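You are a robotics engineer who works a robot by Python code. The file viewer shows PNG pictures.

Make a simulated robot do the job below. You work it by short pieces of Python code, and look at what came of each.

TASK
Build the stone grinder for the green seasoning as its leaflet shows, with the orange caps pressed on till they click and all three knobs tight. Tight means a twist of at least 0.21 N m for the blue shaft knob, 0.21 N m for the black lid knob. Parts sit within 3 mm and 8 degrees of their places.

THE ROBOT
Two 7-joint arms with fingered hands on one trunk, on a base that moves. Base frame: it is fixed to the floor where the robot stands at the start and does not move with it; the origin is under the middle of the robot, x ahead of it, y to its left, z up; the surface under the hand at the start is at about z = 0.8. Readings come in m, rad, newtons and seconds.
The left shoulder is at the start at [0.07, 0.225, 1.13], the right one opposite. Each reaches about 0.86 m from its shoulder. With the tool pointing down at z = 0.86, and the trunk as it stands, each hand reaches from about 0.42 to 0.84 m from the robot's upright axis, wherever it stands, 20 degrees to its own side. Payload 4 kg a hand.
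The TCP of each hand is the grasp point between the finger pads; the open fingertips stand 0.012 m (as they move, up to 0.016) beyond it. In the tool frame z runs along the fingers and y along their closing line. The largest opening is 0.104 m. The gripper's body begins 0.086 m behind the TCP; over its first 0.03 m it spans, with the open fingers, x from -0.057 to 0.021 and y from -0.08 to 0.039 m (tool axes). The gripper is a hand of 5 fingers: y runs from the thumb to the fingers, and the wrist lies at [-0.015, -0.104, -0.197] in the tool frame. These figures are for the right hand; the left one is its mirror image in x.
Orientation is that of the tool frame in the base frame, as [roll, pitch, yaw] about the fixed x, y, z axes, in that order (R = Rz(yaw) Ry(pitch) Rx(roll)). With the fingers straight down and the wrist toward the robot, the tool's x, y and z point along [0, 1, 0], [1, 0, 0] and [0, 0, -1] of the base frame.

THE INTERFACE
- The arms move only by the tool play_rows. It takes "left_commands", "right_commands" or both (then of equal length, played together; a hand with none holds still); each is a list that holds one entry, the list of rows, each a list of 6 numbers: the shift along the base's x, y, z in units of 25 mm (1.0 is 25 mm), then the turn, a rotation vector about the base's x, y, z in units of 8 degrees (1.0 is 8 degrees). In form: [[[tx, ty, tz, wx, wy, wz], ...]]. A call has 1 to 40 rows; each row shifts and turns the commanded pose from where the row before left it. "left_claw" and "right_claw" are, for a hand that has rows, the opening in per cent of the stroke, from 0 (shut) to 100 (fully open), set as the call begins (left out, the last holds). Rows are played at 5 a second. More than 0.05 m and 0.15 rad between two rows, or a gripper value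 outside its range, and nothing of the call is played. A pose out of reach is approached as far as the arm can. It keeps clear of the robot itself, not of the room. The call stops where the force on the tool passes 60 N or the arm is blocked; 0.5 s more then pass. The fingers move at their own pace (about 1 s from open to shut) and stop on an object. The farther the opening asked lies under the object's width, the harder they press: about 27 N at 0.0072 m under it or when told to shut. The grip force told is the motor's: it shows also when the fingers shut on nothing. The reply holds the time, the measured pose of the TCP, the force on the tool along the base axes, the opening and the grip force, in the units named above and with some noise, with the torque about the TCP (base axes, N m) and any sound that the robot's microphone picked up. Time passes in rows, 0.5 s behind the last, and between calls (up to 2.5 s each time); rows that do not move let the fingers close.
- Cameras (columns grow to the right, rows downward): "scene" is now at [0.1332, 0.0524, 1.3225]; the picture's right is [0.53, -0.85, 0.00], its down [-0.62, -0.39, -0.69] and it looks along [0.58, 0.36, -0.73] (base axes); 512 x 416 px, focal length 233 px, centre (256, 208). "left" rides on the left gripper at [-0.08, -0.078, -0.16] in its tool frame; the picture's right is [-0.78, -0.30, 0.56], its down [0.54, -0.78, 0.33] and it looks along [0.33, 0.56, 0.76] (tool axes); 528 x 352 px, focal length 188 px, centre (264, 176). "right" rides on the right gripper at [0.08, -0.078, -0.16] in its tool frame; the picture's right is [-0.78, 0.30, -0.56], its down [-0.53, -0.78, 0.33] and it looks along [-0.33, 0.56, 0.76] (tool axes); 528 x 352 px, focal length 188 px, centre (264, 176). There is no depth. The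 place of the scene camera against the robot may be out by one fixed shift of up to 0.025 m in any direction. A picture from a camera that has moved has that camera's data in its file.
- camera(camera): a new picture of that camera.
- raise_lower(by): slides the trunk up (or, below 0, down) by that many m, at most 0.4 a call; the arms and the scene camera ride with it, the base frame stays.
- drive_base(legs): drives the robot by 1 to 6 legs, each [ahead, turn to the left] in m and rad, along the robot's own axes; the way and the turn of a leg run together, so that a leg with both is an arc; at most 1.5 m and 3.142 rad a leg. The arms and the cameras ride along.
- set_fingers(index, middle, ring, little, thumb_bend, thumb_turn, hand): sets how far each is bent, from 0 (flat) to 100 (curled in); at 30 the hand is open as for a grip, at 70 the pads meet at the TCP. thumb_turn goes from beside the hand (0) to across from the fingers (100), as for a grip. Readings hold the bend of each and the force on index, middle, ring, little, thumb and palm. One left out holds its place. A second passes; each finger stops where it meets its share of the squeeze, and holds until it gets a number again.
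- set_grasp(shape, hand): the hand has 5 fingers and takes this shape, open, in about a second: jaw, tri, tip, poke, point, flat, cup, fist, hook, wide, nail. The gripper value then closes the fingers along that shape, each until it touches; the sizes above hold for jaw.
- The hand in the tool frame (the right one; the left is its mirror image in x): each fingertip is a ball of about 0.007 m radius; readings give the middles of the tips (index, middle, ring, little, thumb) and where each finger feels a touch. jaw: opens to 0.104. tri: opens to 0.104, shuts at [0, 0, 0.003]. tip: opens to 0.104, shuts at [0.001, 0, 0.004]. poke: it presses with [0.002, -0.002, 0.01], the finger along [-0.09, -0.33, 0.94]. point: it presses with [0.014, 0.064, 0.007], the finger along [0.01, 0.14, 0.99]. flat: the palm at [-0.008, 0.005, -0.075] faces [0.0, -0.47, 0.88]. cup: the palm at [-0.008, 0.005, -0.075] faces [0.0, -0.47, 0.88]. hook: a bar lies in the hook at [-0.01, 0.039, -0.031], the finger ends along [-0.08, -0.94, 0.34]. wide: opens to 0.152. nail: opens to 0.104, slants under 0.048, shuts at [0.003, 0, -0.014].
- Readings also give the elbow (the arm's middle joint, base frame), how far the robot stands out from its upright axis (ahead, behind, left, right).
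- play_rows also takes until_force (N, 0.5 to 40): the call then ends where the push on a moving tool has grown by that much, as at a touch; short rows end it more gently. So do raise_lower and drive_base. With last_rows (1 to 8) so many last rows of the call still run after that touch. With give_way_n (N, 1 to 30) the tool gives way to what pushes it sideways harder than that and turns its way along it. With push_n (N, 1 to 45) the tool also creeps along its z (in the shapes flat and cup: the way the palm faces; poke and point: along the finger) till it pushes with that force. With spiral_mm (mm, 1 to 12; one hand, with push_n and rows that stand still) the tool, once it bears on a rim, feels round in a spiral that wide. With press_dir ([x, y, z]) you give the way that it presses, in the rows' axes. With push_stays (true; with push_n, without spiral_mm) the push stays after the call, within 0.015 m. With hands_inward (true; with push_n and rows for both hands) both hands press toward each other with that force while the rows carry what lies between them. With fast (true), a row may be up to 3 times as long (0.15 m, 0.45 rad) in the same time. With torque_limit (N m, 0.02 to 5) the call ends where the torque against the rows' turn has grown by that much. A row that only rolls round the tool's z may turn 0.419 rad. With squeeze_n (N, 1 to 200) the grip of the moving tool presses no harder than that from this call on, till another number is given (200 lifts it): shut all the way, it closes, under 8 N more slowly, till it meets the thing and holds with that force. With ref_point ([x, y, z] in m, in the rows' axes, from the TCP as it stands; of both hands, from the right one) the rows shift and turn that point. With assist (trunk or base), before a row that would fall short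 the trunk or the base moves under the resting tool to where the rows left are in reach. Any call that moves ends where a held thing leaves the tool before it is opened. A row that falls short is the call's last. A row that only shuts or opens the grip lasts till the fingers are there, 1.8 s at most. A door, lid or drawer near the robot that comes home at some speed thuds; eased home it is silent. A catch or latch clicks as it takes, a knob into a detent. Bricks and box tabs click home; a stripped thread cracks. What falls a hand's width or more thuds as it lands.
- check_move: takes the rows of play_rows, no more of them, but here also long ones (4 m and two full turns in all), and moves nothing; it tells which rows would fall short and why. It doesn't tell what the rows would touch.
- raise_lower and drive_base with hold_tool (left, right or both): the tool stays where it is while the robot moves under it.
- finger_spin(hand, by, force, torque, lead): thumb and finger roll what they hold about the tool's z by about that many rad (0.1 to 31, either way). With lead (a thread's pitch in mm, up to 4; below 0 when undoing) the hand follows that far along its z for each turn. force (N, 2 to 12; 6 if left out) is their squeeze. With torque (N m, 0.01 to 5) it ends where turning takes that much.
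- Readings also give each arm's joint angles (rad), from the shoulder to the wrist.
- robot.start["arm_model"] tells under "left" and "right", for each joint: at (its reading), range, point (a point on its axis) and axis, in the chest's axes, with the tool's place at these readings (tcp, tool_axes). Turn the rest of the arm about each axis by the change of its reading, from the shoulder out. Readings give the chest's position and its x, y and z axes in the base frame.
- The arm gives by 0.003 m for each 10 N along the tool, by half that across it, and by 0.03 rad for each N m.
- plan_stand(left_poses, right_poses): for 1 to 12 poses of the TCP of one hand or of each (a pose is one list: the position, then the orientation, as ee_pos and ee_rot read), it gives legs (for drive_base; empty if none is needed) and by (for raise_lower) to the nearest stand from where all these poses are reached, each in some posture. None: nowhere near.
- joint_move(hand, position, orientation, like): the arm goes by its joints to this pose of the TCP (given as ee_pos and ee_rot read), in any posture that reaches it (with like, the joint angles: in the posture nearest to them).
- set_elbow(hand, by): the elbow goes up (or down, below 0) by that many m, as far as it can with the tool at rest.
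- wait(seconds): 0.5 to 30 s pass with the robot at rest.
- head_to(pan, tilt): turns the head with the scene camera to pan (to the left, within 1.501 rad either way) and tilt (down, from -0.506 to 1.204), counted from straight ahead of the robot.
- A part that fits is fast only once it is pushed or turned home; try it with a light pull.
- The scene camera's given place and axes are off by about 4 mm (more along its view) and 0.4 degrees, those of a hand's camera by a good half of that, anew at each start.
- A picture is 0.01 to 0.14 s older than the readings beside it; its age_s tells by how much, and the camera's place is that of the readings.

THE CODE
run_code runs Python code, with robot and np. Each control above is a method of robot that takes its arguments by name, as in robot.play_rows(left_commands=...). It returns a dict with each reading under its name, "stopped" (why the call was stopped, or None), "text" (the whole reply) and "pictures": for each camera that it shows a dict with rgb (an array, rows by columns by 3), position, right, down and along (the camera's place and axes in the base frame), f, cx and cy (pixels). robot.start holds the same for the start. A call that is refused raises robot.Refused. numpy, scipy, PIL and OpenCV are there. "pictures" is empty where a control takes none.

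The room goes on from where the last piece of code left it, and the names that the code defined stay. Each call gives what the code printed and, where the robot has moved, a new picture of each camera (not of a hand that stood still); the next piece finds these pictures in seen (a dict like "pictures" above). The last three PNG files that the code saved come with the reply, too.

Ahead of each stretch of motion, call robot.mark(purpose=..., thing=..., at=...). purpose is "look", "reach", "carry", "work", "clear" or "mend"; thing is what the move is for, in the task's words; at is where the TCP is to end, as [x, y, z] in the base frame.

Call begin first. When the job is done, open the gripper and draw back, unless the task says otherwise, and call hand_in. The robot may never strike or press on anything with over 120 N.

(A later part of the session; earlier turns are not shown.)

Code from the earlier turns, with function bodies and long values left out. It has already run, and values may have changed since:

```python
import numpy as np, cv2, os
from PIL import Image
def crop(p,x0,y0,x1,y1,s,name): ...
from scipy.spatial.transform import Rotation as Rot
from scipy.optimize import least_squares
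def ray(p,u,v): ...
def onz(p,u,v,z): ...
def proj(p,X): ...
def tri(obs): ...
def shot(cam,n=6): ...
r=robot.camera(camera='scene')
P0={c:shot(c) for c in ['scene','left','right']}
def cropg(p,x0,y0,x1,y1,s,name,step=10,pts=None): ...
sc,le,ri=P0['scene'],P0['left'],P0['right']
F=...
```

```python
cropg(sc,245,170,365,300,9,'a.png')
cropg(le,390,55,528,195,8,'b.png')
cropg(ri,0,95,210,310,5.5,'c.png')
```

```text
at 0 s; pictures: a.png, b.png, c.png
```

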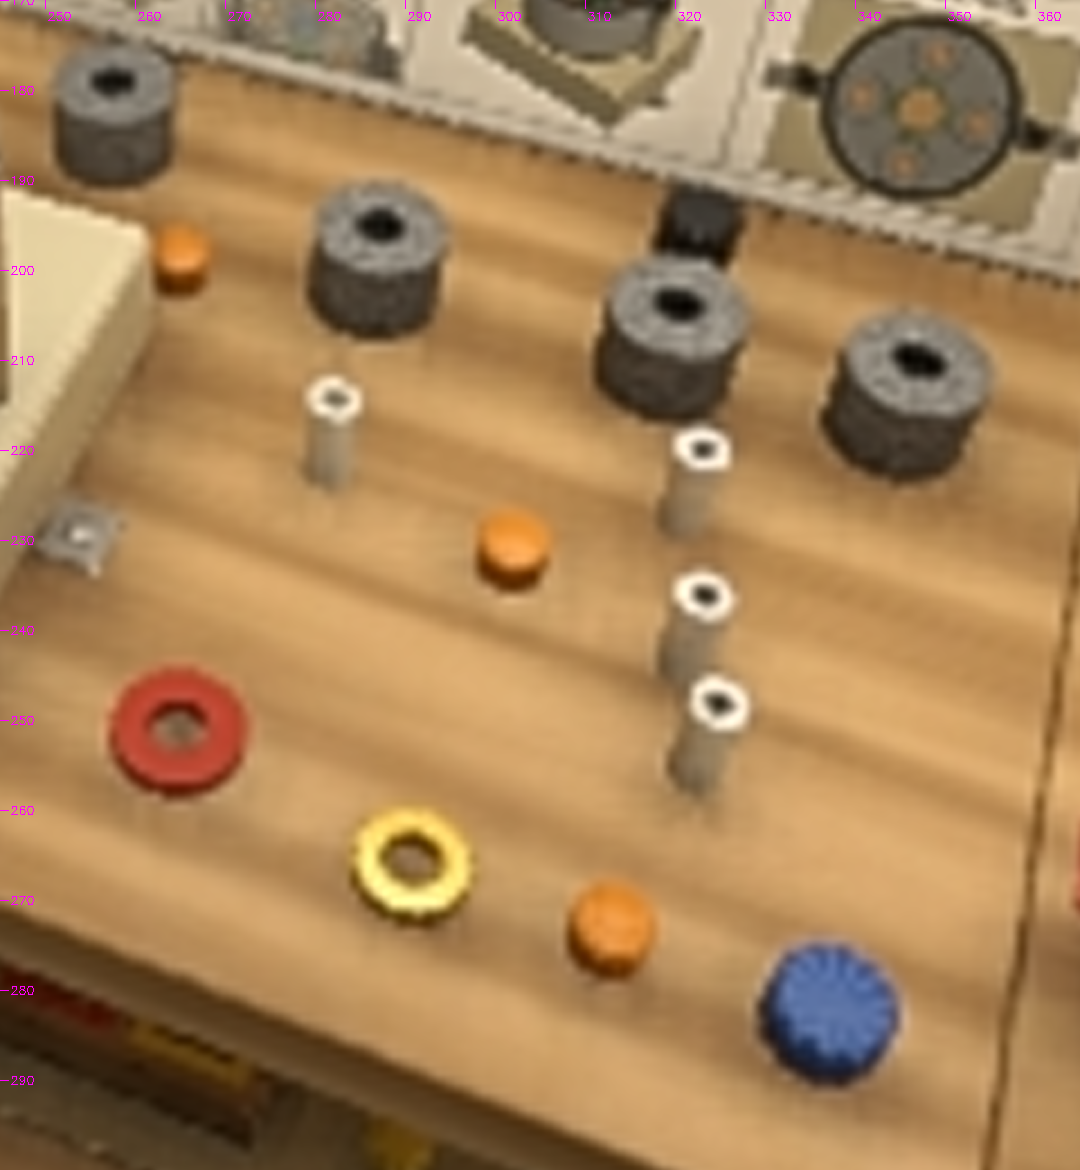

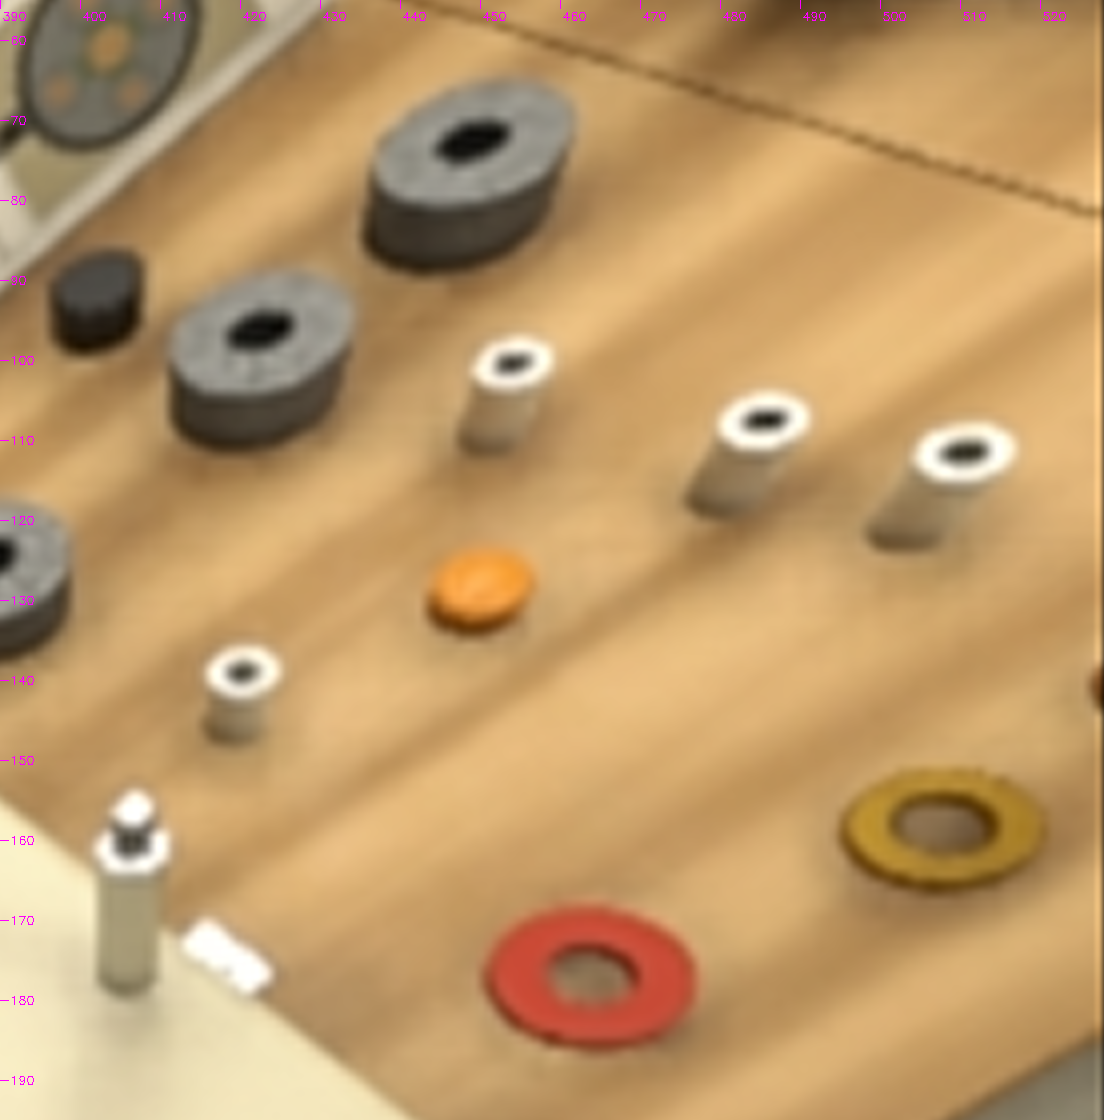

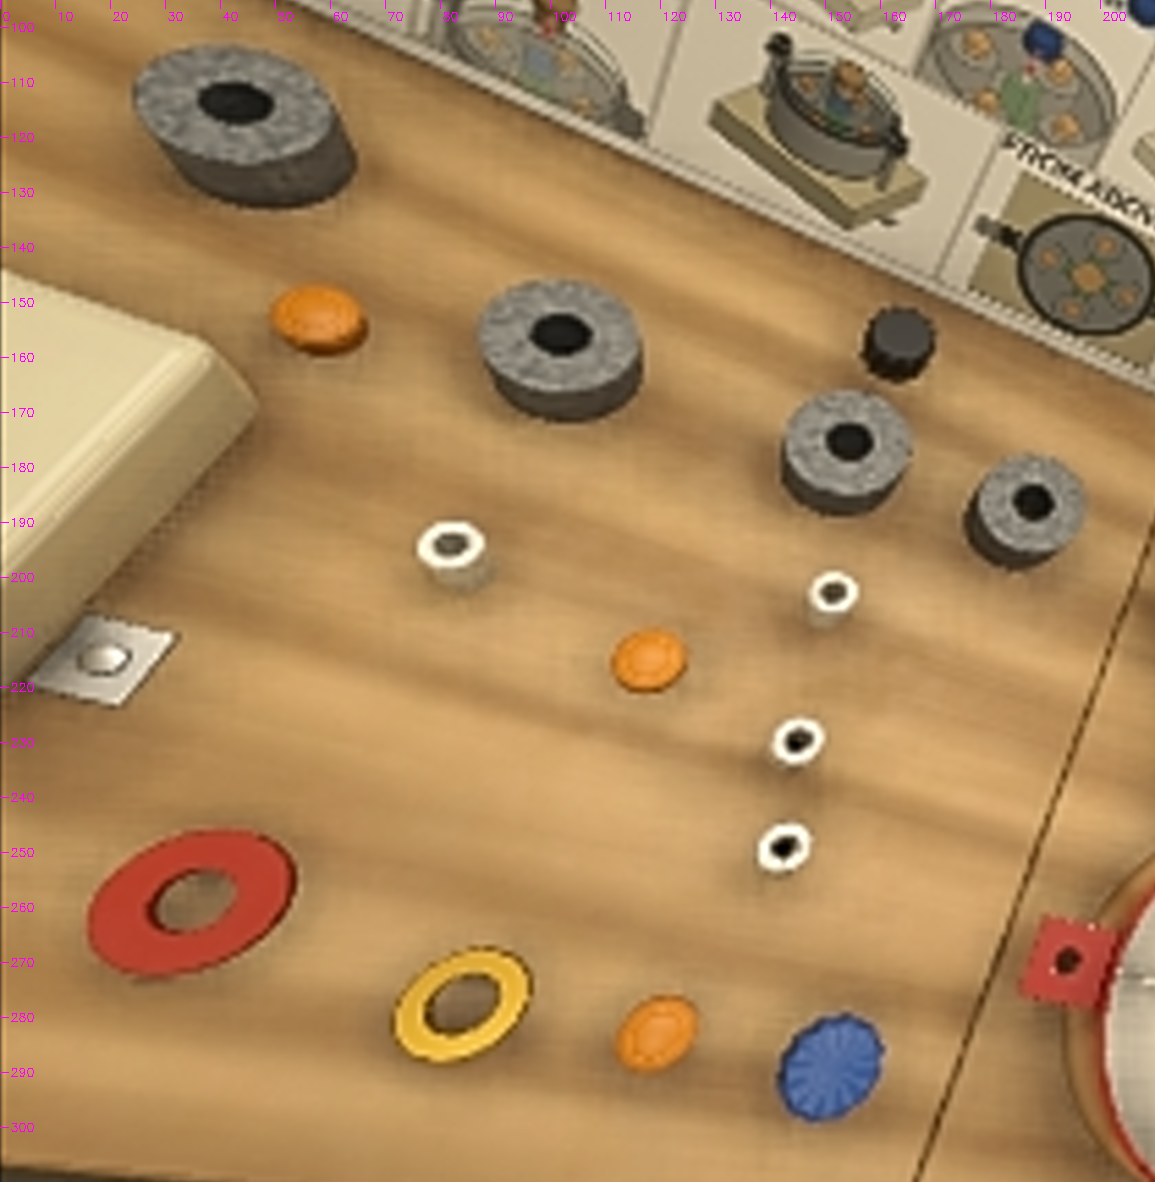

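```python
VIEWS={}; OBS=[]
def addview(name,cam,p,heading=0.0):
    VIEWS[name]=dict(cam=cam,p=p,heading=heading)
def addobs(view,x0,y0,s,d,w=0.35):
    for k,(X,Y) in d.items():
        OBS[:]=[o for o in OBS if not(o[0]==view and o[1]==k)]
        OBS.append((view,k,x0+X/s,y0+Y/s,w))
CAL={'scene':np.zeros(9),'left':np.zeros(6),'right':np.zeros(6)}
def corr(p,cam,c=None,heading=0.0):
    c=CAL[cam] if c is None else c
    Rm=np.stack([p['right'],p['down'],p['along']],1)
    U,_,Vt=np.linalg.svd(Rm); Rm=U@Vt
    pos=np.array(p['position'])+Rm@c[:3]
    if cam=='scene': pos=pos+Rot.from_euler('z',heading).apply(c[6:9])
    R2=Rm@Rot.from_rotvec(c[3:6]).as_matrix()
    q=dict(p); q.update(position=pos,right=R2[:,0],down=R2[:,1],along=R2[:,2]); return q
PT={}
ZG=[]  # groups of equal z
def BA(verbose=True,vs=0.0005):
    names=sorted({o[1] for o in OBS})
    names=[n for n in names if sum(o[1]==n for o in OBS)>=2]
    vn=sorted(VIEWS)
    for n in names:
        if n not in PT:
            PT[n]=tri([(corr(VIEWS[o[0]]['p'],VIEWS[o[0]]['cam'],heading=VIEWS[o[0]]['heading']),o[2],o[3]) for o in OBS if o[1]==n])[0]
    x0=np.concatenate([CAL['scene'],CAL['left'],CAL['right'],np.zeros(6*len(vn))]+[PT[n] for n in names])
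    off=21+6*len(vn)
    ob=[o for o in OBS if o[1] in names]
    byv={v:[o for o in ob if o[0]==v] for v in vn}
    def un(x): return {'scene':x[:9],'left':x[9:15],'right':x[15:21]},x[21:off].reshape(-1,6),x[off:].reshape(-1,3)
    def res(x,split=False):
        C,D,X=un(x); r=[]
        for i,v in enumerate(vn):
            if not byv[v]: continue
            V=VIEWS[v]; c=C[V['cam']].copy(); c[:6]+=D[i]
            q=corr(V['p'],V['cam'],c,V['heading'])
            e=proj(q,X[[names.index(o[1]) for o in byv[v]]])-np.array([o[2:4] for o in byv[v]])
            if split: r.append((v,[(o[1],np.round(a,1)) for o,a in zip(byv[v],e) if np.abs(a).max()>0.6],np.sqrt((e**2).mean())))
            else: r.append((e/np.array([o[4] for o in byv[v]])[:,None]).ravel())
        if split: return r
        r.append(C['scene']/np.array([.003,.003,.005,.005,.005,.005,.012,.012,.012]))
        for k in('left','right'): r.append(C[k]/np.array([.002,.002,.003,.003,.003,.003]))
        r.append((D/np.array([vs]*3+[.001]*3)).ravel())
        for g in ZG:
            z=np.array([X[names.index(n)][2] for n in g if n in names])
            if len(z)>1: r.append((z-z.mean())/0.0003)
        for n,ax,val,sd in FIX:
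            if n in names: r.append([(X[names.index(n)][ax]-val)/sd])
        return np.concatenate(r)
    s=least_squares(res,x0,loss='soft_l1',f_scale=2.0,x_scale=0.001)
    C,D,X=un(s.x)
    for k in C: CAL[k]=C[k].copy()
    for n,a in zip(names,X): PT[n]=a.copy()
    for v,d in zip(vn,D): VIEWS[v]['d']=d
    if verbose:
        for k in CAL: print(k,CAL[k])
        for a in res(s.x,True): print(a[0],round(a[2],2),a[1])
    return names
FIX=[]
def cv_(v):
    V=VIEWS[v]; c=CAL[V['cam']].copy(); c[:6]+=V.get('d',0)
    return corr(V['p'],V['cam'],c,V['heading'])
addview('s0','scene',sc);addview('l0','left',le);addview('r0','right',ri)
addobs('s0',245,170,9,dict(st1=(113,82),st2=(379,226),st3=(678,305),st4=(917,360),bush1=(335,398),bush2=(702,449),bush3=(704,595),bush4=(719,703),red=(179,728),yel=(412,862),bolt=(80,533)))
addobs('s0',245,170,9,dict(cap1=(181,250),cap2=(514,539),cap3=(612,921),blue=(832,1002),bk1=(702,208)),0.7)
addobs('l0',390,55,8,dict(st3=(260,330),st4=(473,140),bush1=(243,672),bush2=(513,363),bush3=(765,420),bush4=(965,452),red=(592,974),yel=(944,826)))
addobs('l0',390,55,8,dict(cap2=(484,584),bk1=(99,280)),0.7)
addobs('r0',0,95,5.5,dict(st1=(236,102),st2=(560,334),st3=(849,441),st4=(1033,502),bush1=(451,544),bush2=(833,592),bush3=(798,741),bush4=(784,847),red=(190,902),yel=(462,1004),bolt=(104,658)))
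addobs('r0',0,95,5.5,dict(cap1=(316,313),cap2=(650,657),cap3=(658,1034),blue=(833,1069),bk1=(901,335)),0.7)
addobs('l0',300,140,8,dict(st1=(360,47),pad1=(554,311),pad2=(321,483),pad3=(516,716),pad4=(790,535),postR=(853,128),postL=(139,651)))
addobs('l0',300,140,8,dict(cap1=(588,68),shaft=(483,423),shaftb=(541,510),postRb=(846,293),postLb=(258,705)),0.7)
addobs('s0',150,150,10,dict(pad1=(821,459),pad3=(388,573),pad4=(666,669),postR=(918,322),postL=(218,127)))
addobs('s0',150,150,10,dict(shaft=(559,257),shaftb=(611,527),postRb=(936,637),postLb=(310,430)),0.7)
addobs('l0',0,0,2.5,dict(st2=(972,312),lear=(1229,105),crear=(1080,67)),0.5)
addobs('r0',0,0,2.5,dict(lear=(549,505),crear=(600,398),rear=(486,674),lfBL=(48,200),lfBR=(536,418),lfTR=(687,180)),0.5)
addobs('s0',0,0,2.5,dict(lear=(950,548),crear=(973,481),rear=(931,668),lfBL=(611,426),lfBR=(914,501),lfTR=(1006,246),lfTL=(652,197)),0.5)
addobs('l0',0,0,2.5,dict(lfBL=(790,388),lfBR=(1080,139),lfTL=(631,209)),0.5)
ZG[:]=[['st1','st2','st3','st4'],['bush1','bush2','bush3','bush4'],['pad1','pad2','pad3','pad4'],['postL','postR'],['cap1','cap2','cap3'],['shaftb','postRb','postLb'],['lfBL','lfBR'],['lfTL','lfTR']]
for n in BA(): print(n,PT[n])
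```

```text
scene [ 0.0007 -0.0001 -0.0009  0.0021 -0.0017  0.0056  0.0036 -0.0115  0.0048]
left [-0.0004 -0.0002  0.0029 -0.0011 -0.0023 -0.0012]
right [ 0.0002  0.0008 -0.0019 -0.0011 -0.0002  0.0003]
l0 0.23 [('crear', array([0.3, 0.9])), ('lfBR', array([-0.7, -0.9]))]
r0 0.13 [('lfBR', array([-0.1,  0.6]))]
s0 0.17 [('crear', array([ 0.3, -0.7]))]
bk1 [0.6871 0.1449 0.8409]
blue [0.4376 0.0138 0.8311]
bolt [0.4738 0.2601 0.8169]
bush1 [0.5366 0.2075 0.8501]
bush2 [0.5766 0.105  0.85  ]
bush3 [0.5253 0.085  0.85  ]
bush4 [0.4932 0.0689 0.85  ]
cap1 [0.5877 0.2915 0.8286]
cap2 [0.5327 0.1428 0.8285]
cap3 [0.4313 0.0691 0.8285]
crear [ 0.8165 -0.0277  0.829 ]
lear [ 0.6478 -0.0227  0.86  ]
lfBL [0.6774 0.4294 0.8206]
lfBR [0.7452 0.0263 0.8206]
lfTL [0.8252 0.4538 1.0734]
lfTR [0.8902 0.0486 1.0734]
pad1 [0.5023 0.3504 0.8763]
pad3 [0.4056 0.4226 0.8764]
pad4 [0.4179 0.3383 0.8763]
postL [0.4408 0.4859 0.977 ]
postLb [0.4395 0.4861 0.8713]
postR [0.4701 0.2879 0.9772]
postRb [0.4684 0.2884 0.8713]
rear [ 0.4934 -0.0391  0.8598]
red [0.4259 0.197  0.8227]
shaft [0.4547 0.3865 0.9657]
shaftb [0.4537 0.3861 0.8713]
st1 [0.6319 0.3454 0.8485]
st2 [0.6145 0.2308 0.8486]
st3 [0.6317 0.1337 0.8486]
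st4 [0.6476 0.0612 0.8486]
yel [0.4226 0.1225 0.8219]
at 0 s; pictures: none, as the robot has not moved
```

```python
def ortho(q,x0,x1,y0,y1,z,ppm,name=None,grid=0.05):
    # top-down: image up = +x, image left = +y
    H=int((x1-x0)*ppm);W=int((y1-y0)*ppm)
    xs=x1-(np.arange(H)+.5)/ppm; ys=y1-(np.arange(W)+.5)/ppm
    X=np.stack(list(np.meshgrid(xs,ys,indexing='ij'))+[np.full((H,W),z)],-1)
    uv=proj(q,X.reshape(-1,3)).reshape(H,W,2).astype(np.float32)-0.5
    im=cv2.remap(q['rgb'],uv[...,0],uv[...,1],cv2.INTER_CUBIC)
    im=np.ascontiguousarray(im)
    if grid:
        for x in np.arange(np.ceil(x0/grid)*grid,x1,grid):
            Y=int((x1-x)*ppm); cv2.line(im,(0,Y),(10,Y),(255,0,255),1); cv2.putText(im,'%.3f'%x,(12,Y+4),0,0.4,(255,0,255),1)
            for y in np.arange(np.ceil(y0/grid)*grid,y1,grid):
                cv2.drawMarker(im,(int((y1-y)*ppm),Y),(255,0,255),cv2.MARKER_CROSS,5,1)
        for y in np.arange(np.ceil(y0/grid)*grid,y1,grid):
            Xp=int((y1-y)*ppm); cv2.line(im,(Xp,0),(Xp,10),(255,0,255),1); cv2.putText(im,'%.3f'%y,(Xp-18,22),0,0.4,(255,0,255),1)
    if name: Image.fromarray(im).save(name)
    return im
ortho(cv_('s0'),0.2,1.0,-0.25,0.85,0.817,1200,'a.png')
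ortho(cv_('l0'),0.2,1.0,-0.25,0.85,0.817,1200,'b.png')
cropg(le,225,130,345,310,7,'c.png')
```

```text
at 0 s; pictures: a.png, b.png, c.png
```

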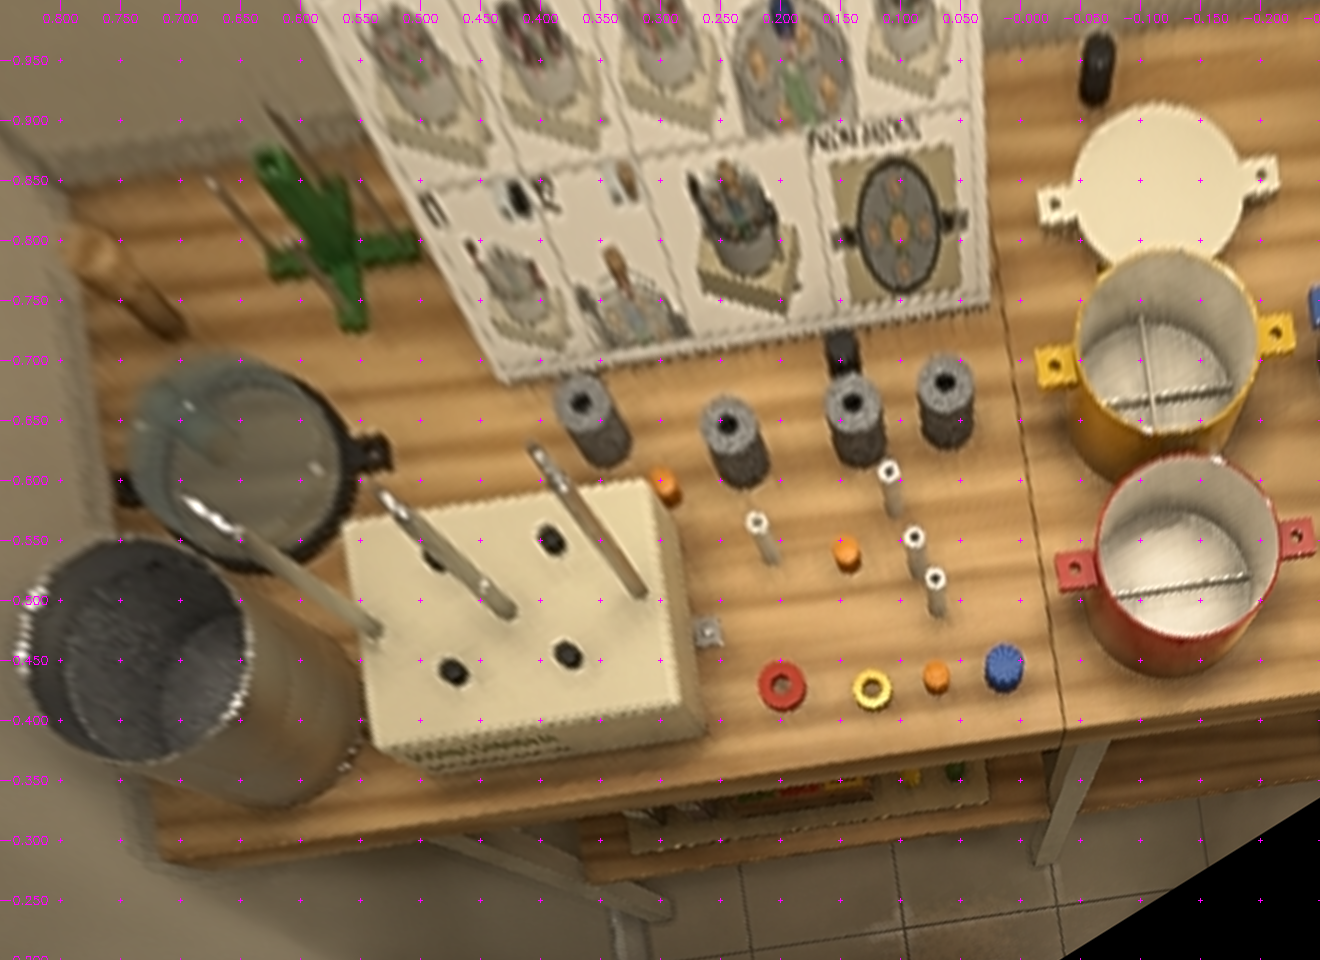

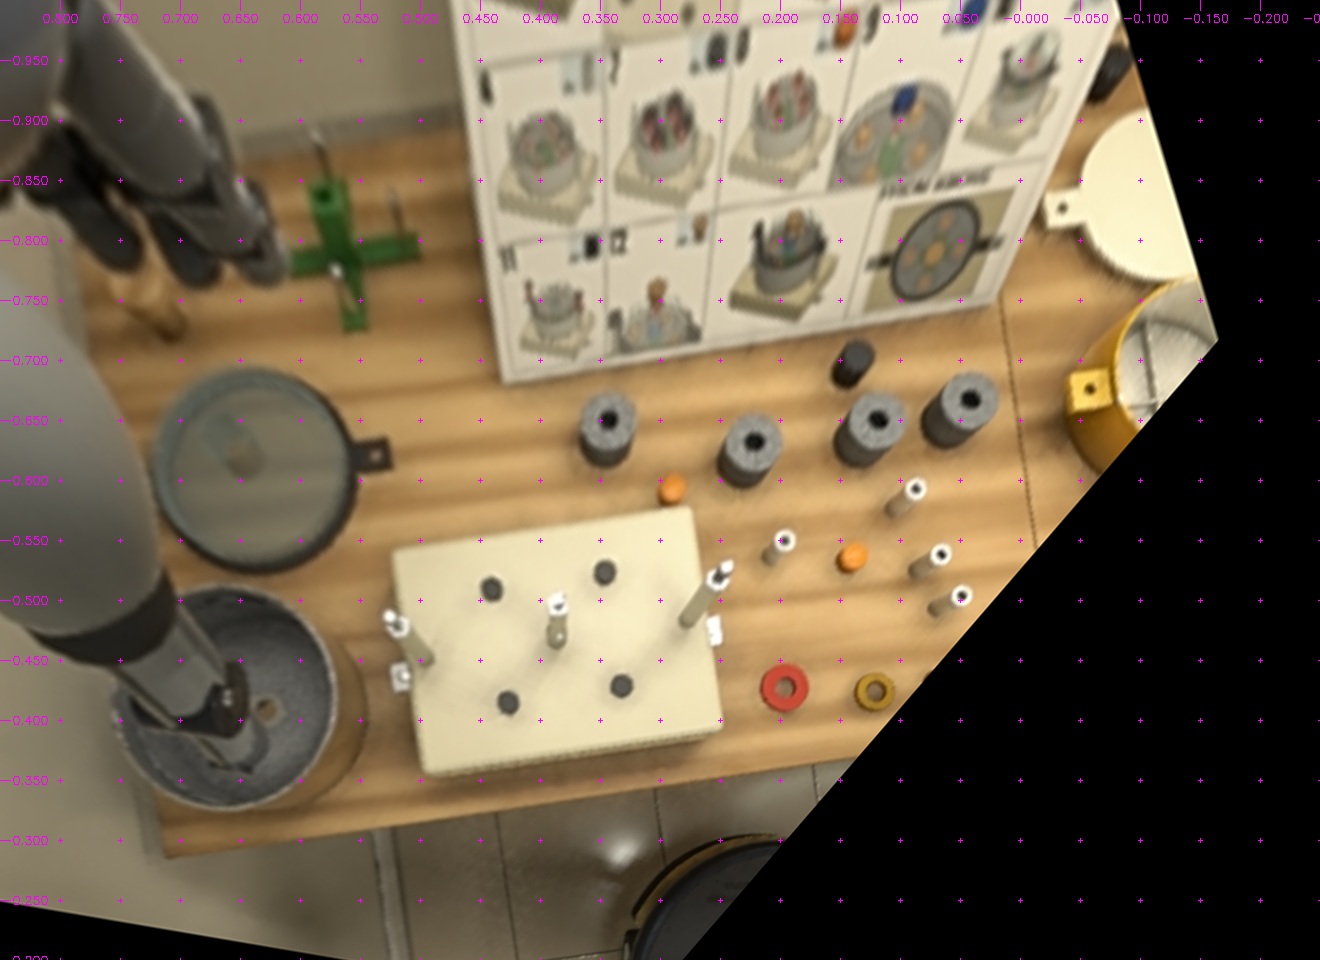

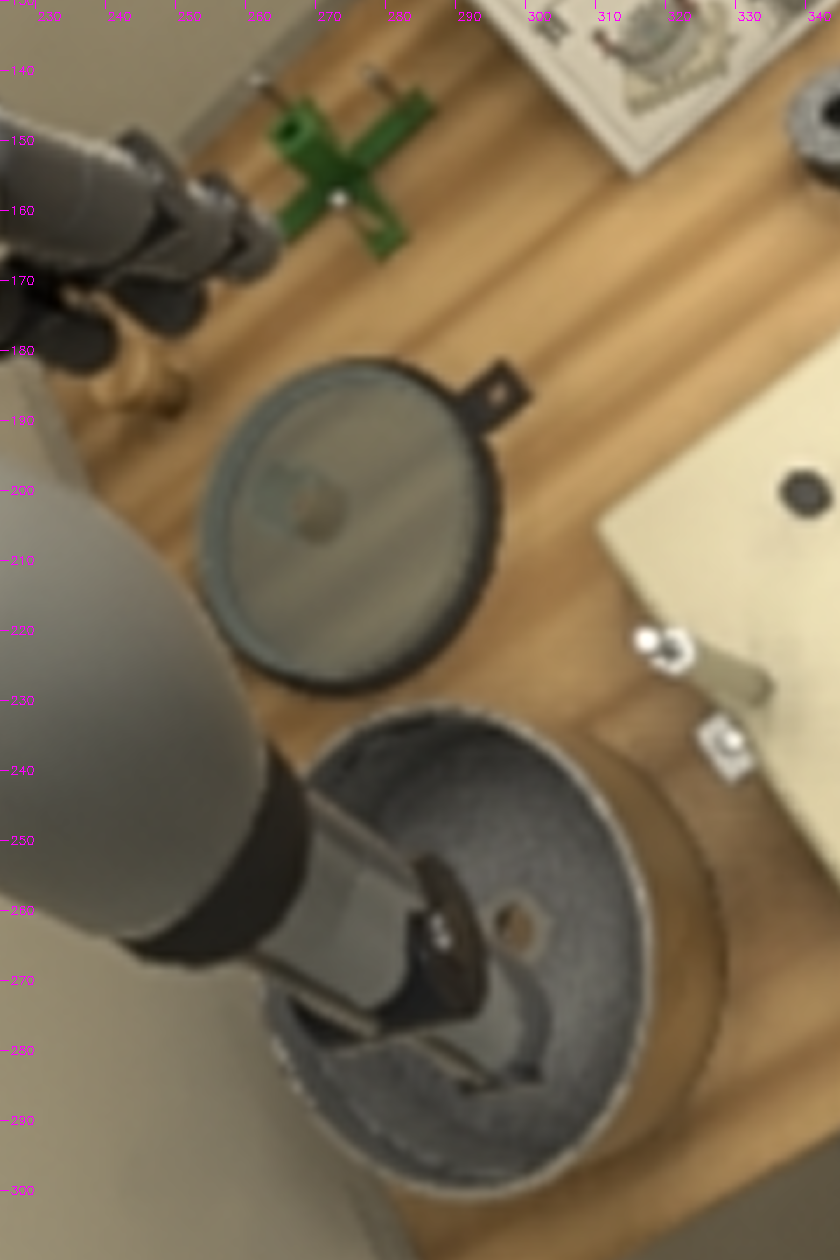

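```python
robot.mark(purpose="look",thing="fourth orange cap and second black knob",at=[0.5505,0.002,1.14])
r=robot.head_to(pan=-0.45,tilt=0.75)
print(r['text'][:200])
s1=shot('scene'); addview('s1','scene',s1)
crop(s1,0,0,512,416,2.5,'a.png')
```

```text
t: 1.7
left_ee_pos: [0.4076, 0.4736, 1.2065]
left_ee_rot: [3.14, -0.001, 1.571]
left_force: [-1.1, 0.1, -0.4]
left_ft_torque: [0.0, 0.0, -0.03]
left_grip_width: 0.1035
left_gripper_force: 0.0
left_sha
at 2 s; pictures: scene, a.png
```

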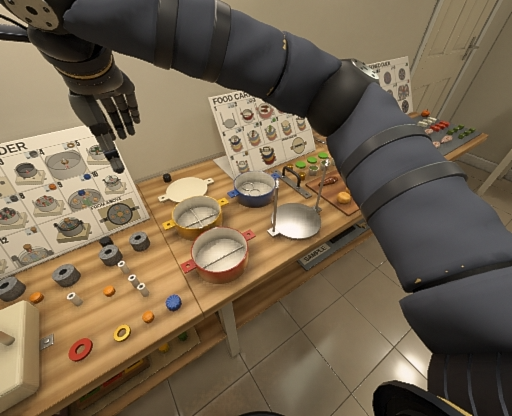

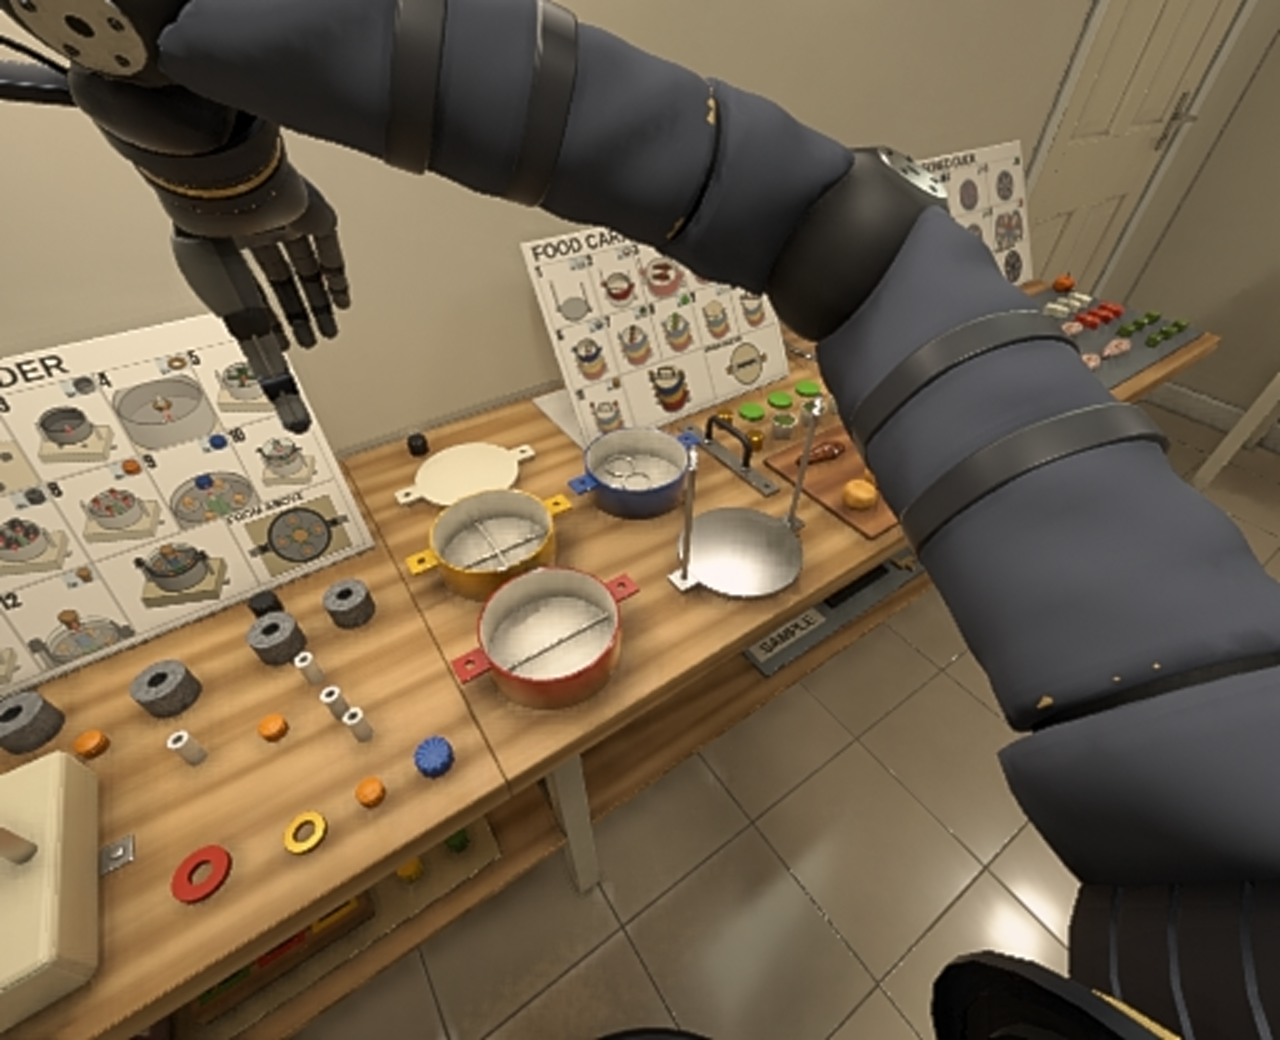

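```python
cropg(s1,140,130,370,250,6,'a.png',20)
cropg(ri,190,110,400,340,5,'b.png',20)
cropg(s1,360,50,512,170,8,'c.png',20)
```

```text
at 2 s; pictures: a.png, b.png, c.png
```

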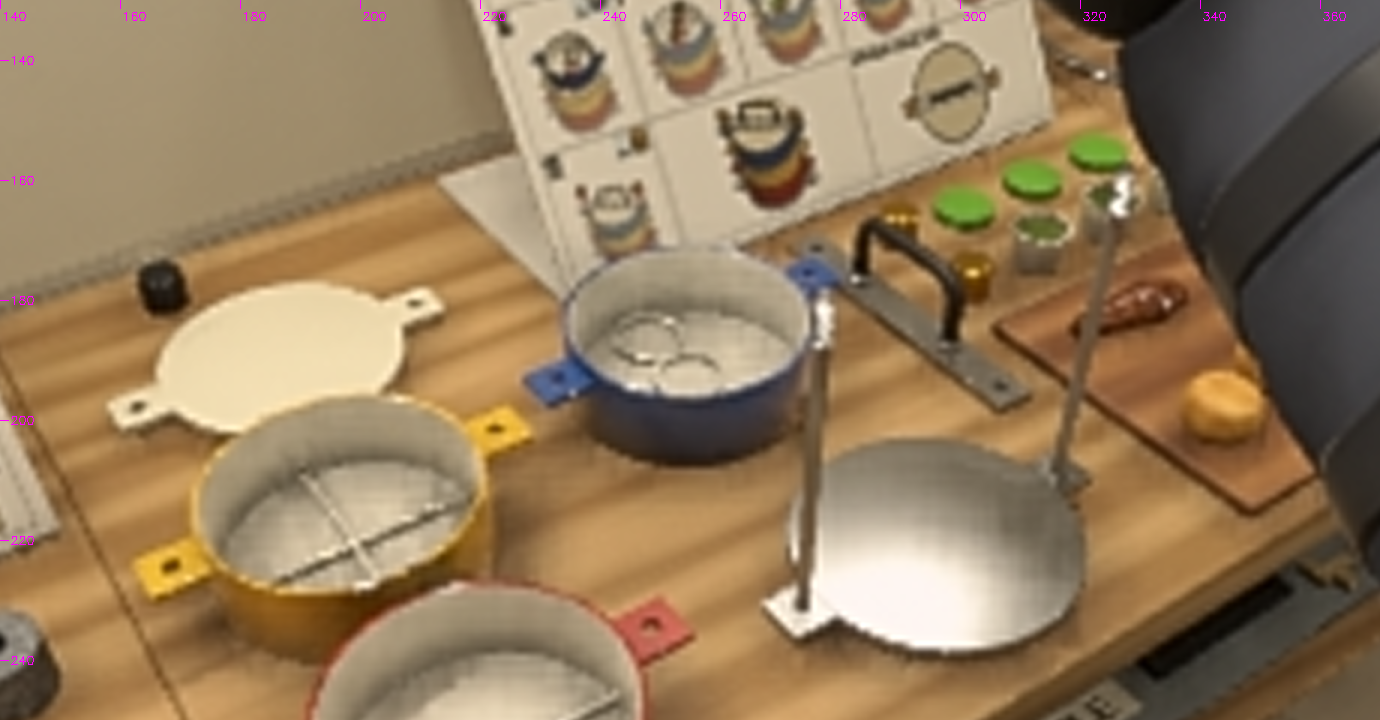

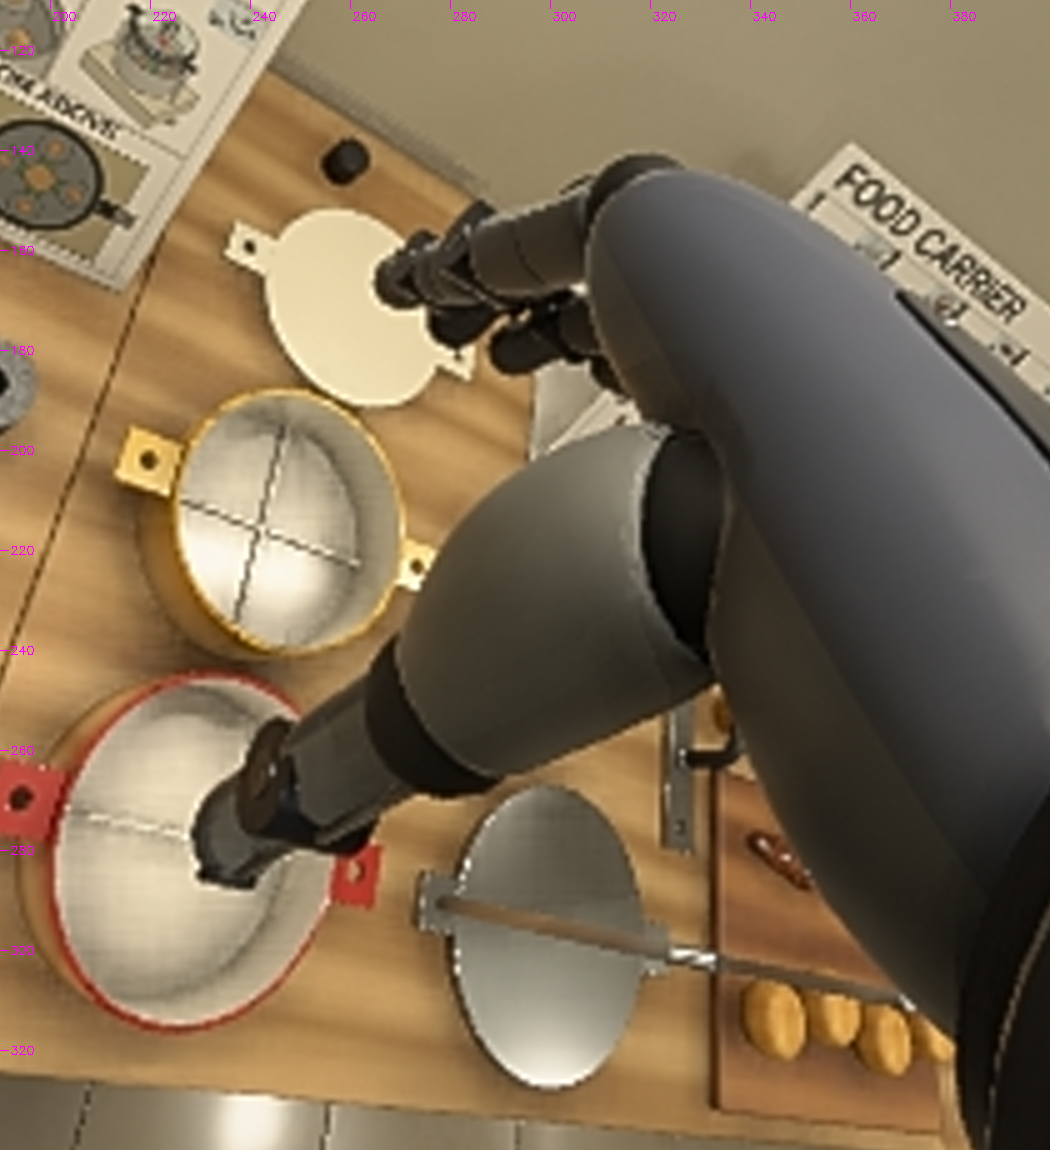

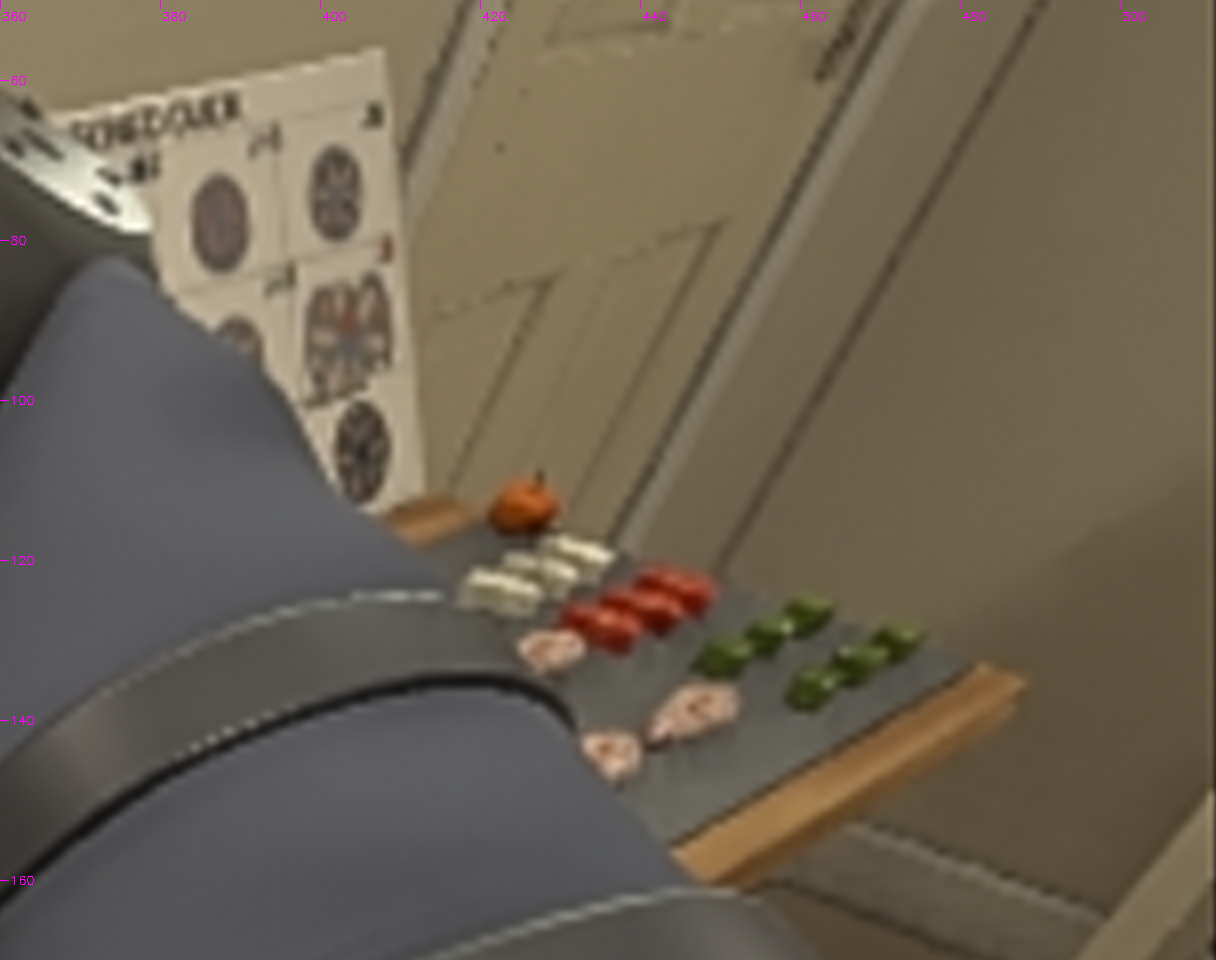

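```python
AM=robot.start['arm_model']
def fk(side,q,full=False):
    m=AM[side]; R=np.eye(3); t=np.zeros(3); pts=[];axs=[]
    for i in range(7):
        a=np.array(m['axis'][i]);a=a/np.linalg.norm(a); p=np.array(m['point'][i])
        pts.append(R@p+t); axs.append(R@a)
        Ri=Rot.from_rotvec(a*(q[i]-m['at'][i])).as_matrix()
        t=R@(p-Ri@p)+t; R=R@Ri
    T=np.array(m['tool_axes']).T
    if full: return R@np.array(m['tcp'])+t,R@T,np.array(pts),np.array(axs)
    return R@np.array(m['tcp'])+t,R@T
for s in('left','right'):
    p,R,pts,axs=fk(s,AM[s]['at'],True); print(s,p,np.linalg.norm(pts[3]-pts[1]),np.linalg.norm(pts[5]-pts[3]), R.T@(pts[5]-p))
    p,R,pts,axs=fk(s,np.zeros(7),True); print(pts,axs)
# circle fits
def circ(c,r,z,n=60):
    a=np.linspace(0,2*np.pi,n,endpoint=False); return np.stack([c[0]+r*np.cos(a),c[1]+r*np.sin(a),np.full(n,z)],1)
def fitcircle(data,x0,zfix=None):
    def res(x):
        z=x[3] if zfix is None else zfix
        r=[]
        for q,pts in data:
            for u,v in pts:
                P_=onz(q,u,v,z); r.append(np.hypot(P_[0]-x[0],P_[1]-x[1])-x[2])
        return np.array(r)*1000
    s=least_squares(res,x0); return s.x,np.round(s.fun,1)
def px(x0,y0,s,L): return [(x0+a/s,y0+b/s) for a,b in L]
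rimS=px(95,115,8,[(88,540),(120,485),(190,415),(285,375),(400,358),(490,372),(553,430),(540,495),(475,563),(375,611),(240,630),(140,612),(95,572)])
rimL=px(225,130,7,[(440,706),(520,728),(595,800),(640,890),(650,980),(630,1080),(570,1165),(480,1196),(400,1180),(320,1115),(272,1030),(320,770),(380,718)])
print('drum rim',fitcircle([(cv_('s0'),rimS),(cv_('l0'),rimL)],[0.41,0.63,0.08,0.9]))
botS=px(95,115,8,[(230,770),(300,792),(400,786),(500,745),(608,620)])
botL=px(225,130,7,[(620,745),(690,830),(727,940),(715,1040),(660,1130)])
print('drum bottom',fitcircle([(cv_('s0'),botS),(cv_('l0'),botL)],[0.41,0.63,0.08,0.817],0.817))
print('drum hole',onz(cv_('l0'),225+520/7,130+928/7,0.825))
print('spider top',tri([(cv_('s0'),95+1085/8,115+150/8),(cv_('l0'),225+290/7,130+131/7)]))
print('spider pins',tri([(cv_('s0'),95+1133/8,115+115/8),(cv_('l0'),225+256/7,130+79/7)]),tri([(cv_('s0'),95+1040/8,115+210/8),(cv_('l0'),225+340/7,130+197/7)]),tri([(cv_('s0'),95+1182/8,115+168/8),(cv_('l0'),225+375/7,130+73/7)]))
print('lid ear',tri([(cv_('s0'),95+922/8,115+435/8),(cv_('l0'),225+497/7,130+392/7)]))
print('stopper',tri([(cv_('s0'),95+785/8,115+132/8),(cv_('l0'),225+120/7,130+380/7)]))
print(robot.plan_stand(left_poses=[[0.787,0.565,0.87,3.14,0,1.571+0.4],[0.454,0.386,0.95,3.14,0,1.571+0.15]]))
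```

```text
left [0.4076 0.4732 0.076 ] 0.33056601458710183 0.3107270184583246 [ 0.0149 -0.1044 -0.1972]
[[ 0.0698  0.1548  0.0001]
 [ 0.0698  0.2248  0.0001]
 [ 0.0699  0.2248 -0.0989]
 [ 0.0898  0.2249 -0.3299]
 [ 0.0699  0.2249 -0.4291]
 [ 0.0699  0.225  -0.6399]
 [ 0.0699  0.225  -0.6949]] [[ 0.     -1.     -0.0002]
 [ 1.      0.      0.0001]
 [-0.0002 -0.0002  1.    ]
 [ 0.0002 -1.     -0.0002]
 [-0.0002 -0.0001  1.    ]
 [ 0.0002 -1.     -0.0002]
 [-0.0003 -0.0002  1.    ]]
right [0.5492 0.0019 0.0099] 0.330651871308783 0.31068350455085314 [-0.015  -0.1044 -0.1972]
[[ 0.0698 -0.1552  0.    ]
 [ 0.0698 -0.2252 -0.    ]
 [ 0.0698 -0.2252 -0.0991]
 [ 0.0898 -0.2252 -0.3301]
 [ 0.0699 -0.2251 -0.4293]
 [ 0.07   -0.225  -0.6401]
 [ 0.0701 -0.225  -0.6951]] [[ 0.     -1.     -0.0002]
 [-1.      0.     -0.0002]
 [ 0.0002  0.0002 -1.    ]
 [ 0.     -1.     -0.0003]
 [ 0.0002  0.0002 -1.    ]
 [ 0.0002 -1.     -0.0003]
 [ 0.0002  0.0002 -1.    ]]
drum rim (array([0.4042, 0.6201, 0.0783, 0.9029]), array([ 1.9, -2.2,  1.4,  0.8,  0.3,  0.7,  1.3,  0.7,  1.2,  0.7, -0.9,  0.7,  1.6,  0.5, -0.1, -1.6, -0.9, -1.1, -0.4,  0.7, -0.2, -0.6, -1.2, -0.4, -2.9,
        0.3]))
drum bottom (array([0.4073, 0.6262, 0.0814, 0.817 ]), array([-0.7, -1.4, -2.3, -4.7, -3.3,  3.8,  1.6,  2.6,  1.9,  2.4]))
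drum hole [0.4063 0.6223 0.825 ]
spider top (array([0.7829, 0.5604, 0.8742]), [array([ 0.1, -0.1]), array([0. , 0.1])])
spider pins (array([0.835 , 0.5691, 0.8667]), [array([ 0.2, -0.2]), array([0.1, 0.3])]) (array([0.7333, 0.5516, 0.8689]), [array([-0.1,  0.1]), array([-0. , -0.2])]) (array([0.7784, 0.5041, 0.8806]), [array([-0.6,  0.6]), array([-0.1, -0.9])])
lid ear (array([0.6197, 0.5363, 0.8196]), [array([ 0.1, -0.1]), array([0. , 0.2])])
stopper (array([0.7224, 0.7037, 0.8686]), [array([-0.8,  0.5]), array([-0., -1.])])
{'stopped': None, 'text': 'legs: [[0.0, 0.785], [0.2121, 0.0], [0.0, -0.785]]\nby: -0.2', 'legs': [[0.0, 0.785], [0.2121, 0.0], [0.0, -0.785]], 'by': -0.2, 'pictures': {}}
at 2 s; pictures: scene
```

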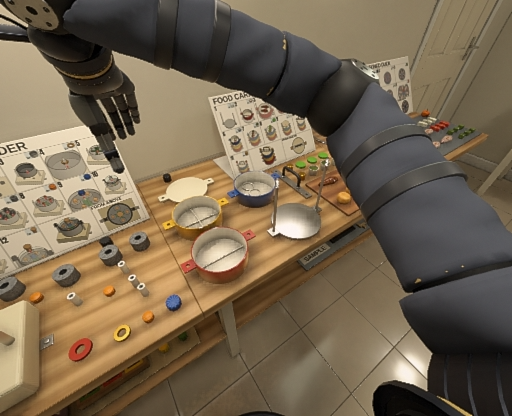

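```python
for z in (0.05,0.15,0.25,0.35):
    print(z)
    print(' l',[np.round(onz(cv_('l0'),u/2.5,v/2.5,z)[:2],3) for u,v in[(1318,580),(1240,605),(1195,650),(1183,700),(1203,765),(1260,850)]])
    print(' r',[np.round(onz(cv_('r0'),u/2.5,v/2.5,z)[:2],3) for u,v in[(0,865),(100,812),(200,788),(320,800),(360,870)]])
    print(' s',[np.round(onz(cv_('s0'),u/2.5,v/2.5,z)[:2],3) for u,v in[(510,997),(560,963),(620,953),(700,972),(762,1038)]])
print('legs',onz(cv_('s0'),462/2.5,738/2.5,0),onz(cv_('s0'),817/2.5,910/2.5,0),onz(cv_('s1'),588/2.5,892/2.5,0))
print('wall base',onz(cv_('s0'),370/2.5,830/2.5,0),onz(cv_('s0'),430/2.5,750/2.5,0),onz(cv_('l0'),880/2.5,730/2.5,0),onz(cv_('l0'),975/2.5,875/2.5,0))
print('table corner',onz(cv_('s0'),235/2.5,522/2.5,0.817),onz(cv_('l0'),727/2.5,806/2.5,0.817),onz(cv_('s0'),497/2.5,317/2.5,0.817))
print('shelf',tri([(cv_('s0'),835/2.5,858/2.5),(cv_('s1'),560/2.5,840/2.5)]))
cropg(sc,140,230,380,416,5,'a.png',20)
print(robot.check_move(left_commands=[[[0,-11,-12,0,0,0]]]))
```

```text
0.05
 l [array([ 0.26 , -0.083]), array([0.263, 0.026]), array([0.223, 0.128]), array([0.161, 0.196]), array([0.072, 0.237]), array([-0.041,  0.25 ])]
 r [array([0.088, 0.267]), array([0.164, 0.206]), array([0.22 , 0.106]), array([ 0.245, -0.079]), array([ 0.166, -0.207])]
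 s [array([0.094, 0.282]), array([0.176, 0.238]), array([0.244, 0.157]), array([0.295, 0.024]), array([ 0.273, -0.103])]
0.15
 l [array([ 0.265, -0.047]), array([0.268, 0.054]), array([0.231, 0.148]), array([0.174, 0.211]), array([0.092, 0.249]), array([-0.012,  0.261])]
 r [array([0.119, 0.253]), array([0.189, 0.197]), array([0.24 , 0.104]), array([ 0.263, -0.066]), array([ 0.19 , -0.184])]
 s [array([0.098, 0.263]), array([0.173, 0.223]), array([0.236, 0.147]), array([0.283, 0.025]), array([ 0.262, -0.092])]
0.25
 l [array([ 0.271, -0.011]), array([0.273, 0.082]), array([0.239, 0.168]), array([0.187, 0.226]), array([0.111, 0.261]), array([0.016, 0.272])]
 r [array([0.149, 0.238]), array([0.213, 0.187]), array([0.26 , 0.103]), array([ 0.282, -0.053]), array([ 0.215, -0.16 ])]
 s [array([0.101, 0.244]), array([0.17 , 0.207]), array([0.227, 0.138]), array([0.27 , 0.026]), array([ 0.252, -0.08 ])]
0.35
 l [array([0.276, 0.026]), array([0.278, 0.11 ]), array([0.247, 0.188]), array([0.2  , 0.241]), array([0.131, 0.273]), array([0.044, 0.283])]
 r [array([0.18 , 0.223]), array([0.238, 0.177]), array([0.28 , 0.101]), array([ 0.3 , -0.04]), array([ 0.239, -0.137])]
 s [array([0.104, 0.225]), array([0.167, 0.192]), array([0.219, 0.129]), array([0.258, 0.028]), array([ 0.241, -0.069])]
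legs [0.3915 0.6941 0.    ] [ 0.5038 -0.1231  0.    ] [ 0.503 -0.108  0.   ]
wall base [0.1456 0.7193 0.    ] [0.3322 0.7367 0.    ] [0.2623 0.7267 0.    ] [-0.0105  0.6843  0.    ]
table corner [0.2857 0.7135 0.817 ] [0.2855 0.7105 0.817 ] [0.8385 0.7854 0.817 ]
shelf (array([ 0.4959, -0.0824,  0.3299]), [array([ 0.5, -1.2]), array([0.4, 1.2])])
{'stopped': None, 'text': 'left hand would fall short: row 1 (row 1: joint 4 at its end (1 is at the shoulder); short by 0.045 m and 0.0 rad; the last pose is in reach with the trunk moved by 0.05 m; with assist the robot looks for a place from which the rows are in reach)\nleft fingertips at the last pose, as now bent (base frame): [[0.466, 0.192, 0.903], [0.467, 0.209, 0.902], [0.468, 0.226, 0.906], [0.465, 0.241, 0.925], [0.349, 0.198, 0.904]]', 'left hand would fall short': 'row 1 (row 1: joint 4 at its end (1 is at the shoulder); short by 0.045 m and 0.0 rad; the last pose is in reach with the trunk moved by 0.05 m; with assist the robot looks for a place from which the rows are in reach)', 'left fingertips at the last pose, as now bent (base frame)': [[0.466, 0.192, 0.903], [0.467, 0.209, 0.902], [0.468, 0.226, 0.906], [0.465, 0.241, 0.925], [0.349, 0.198, 0.904]], 'pictures': {}}
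at 2 s; pictures: scene, a.png
```

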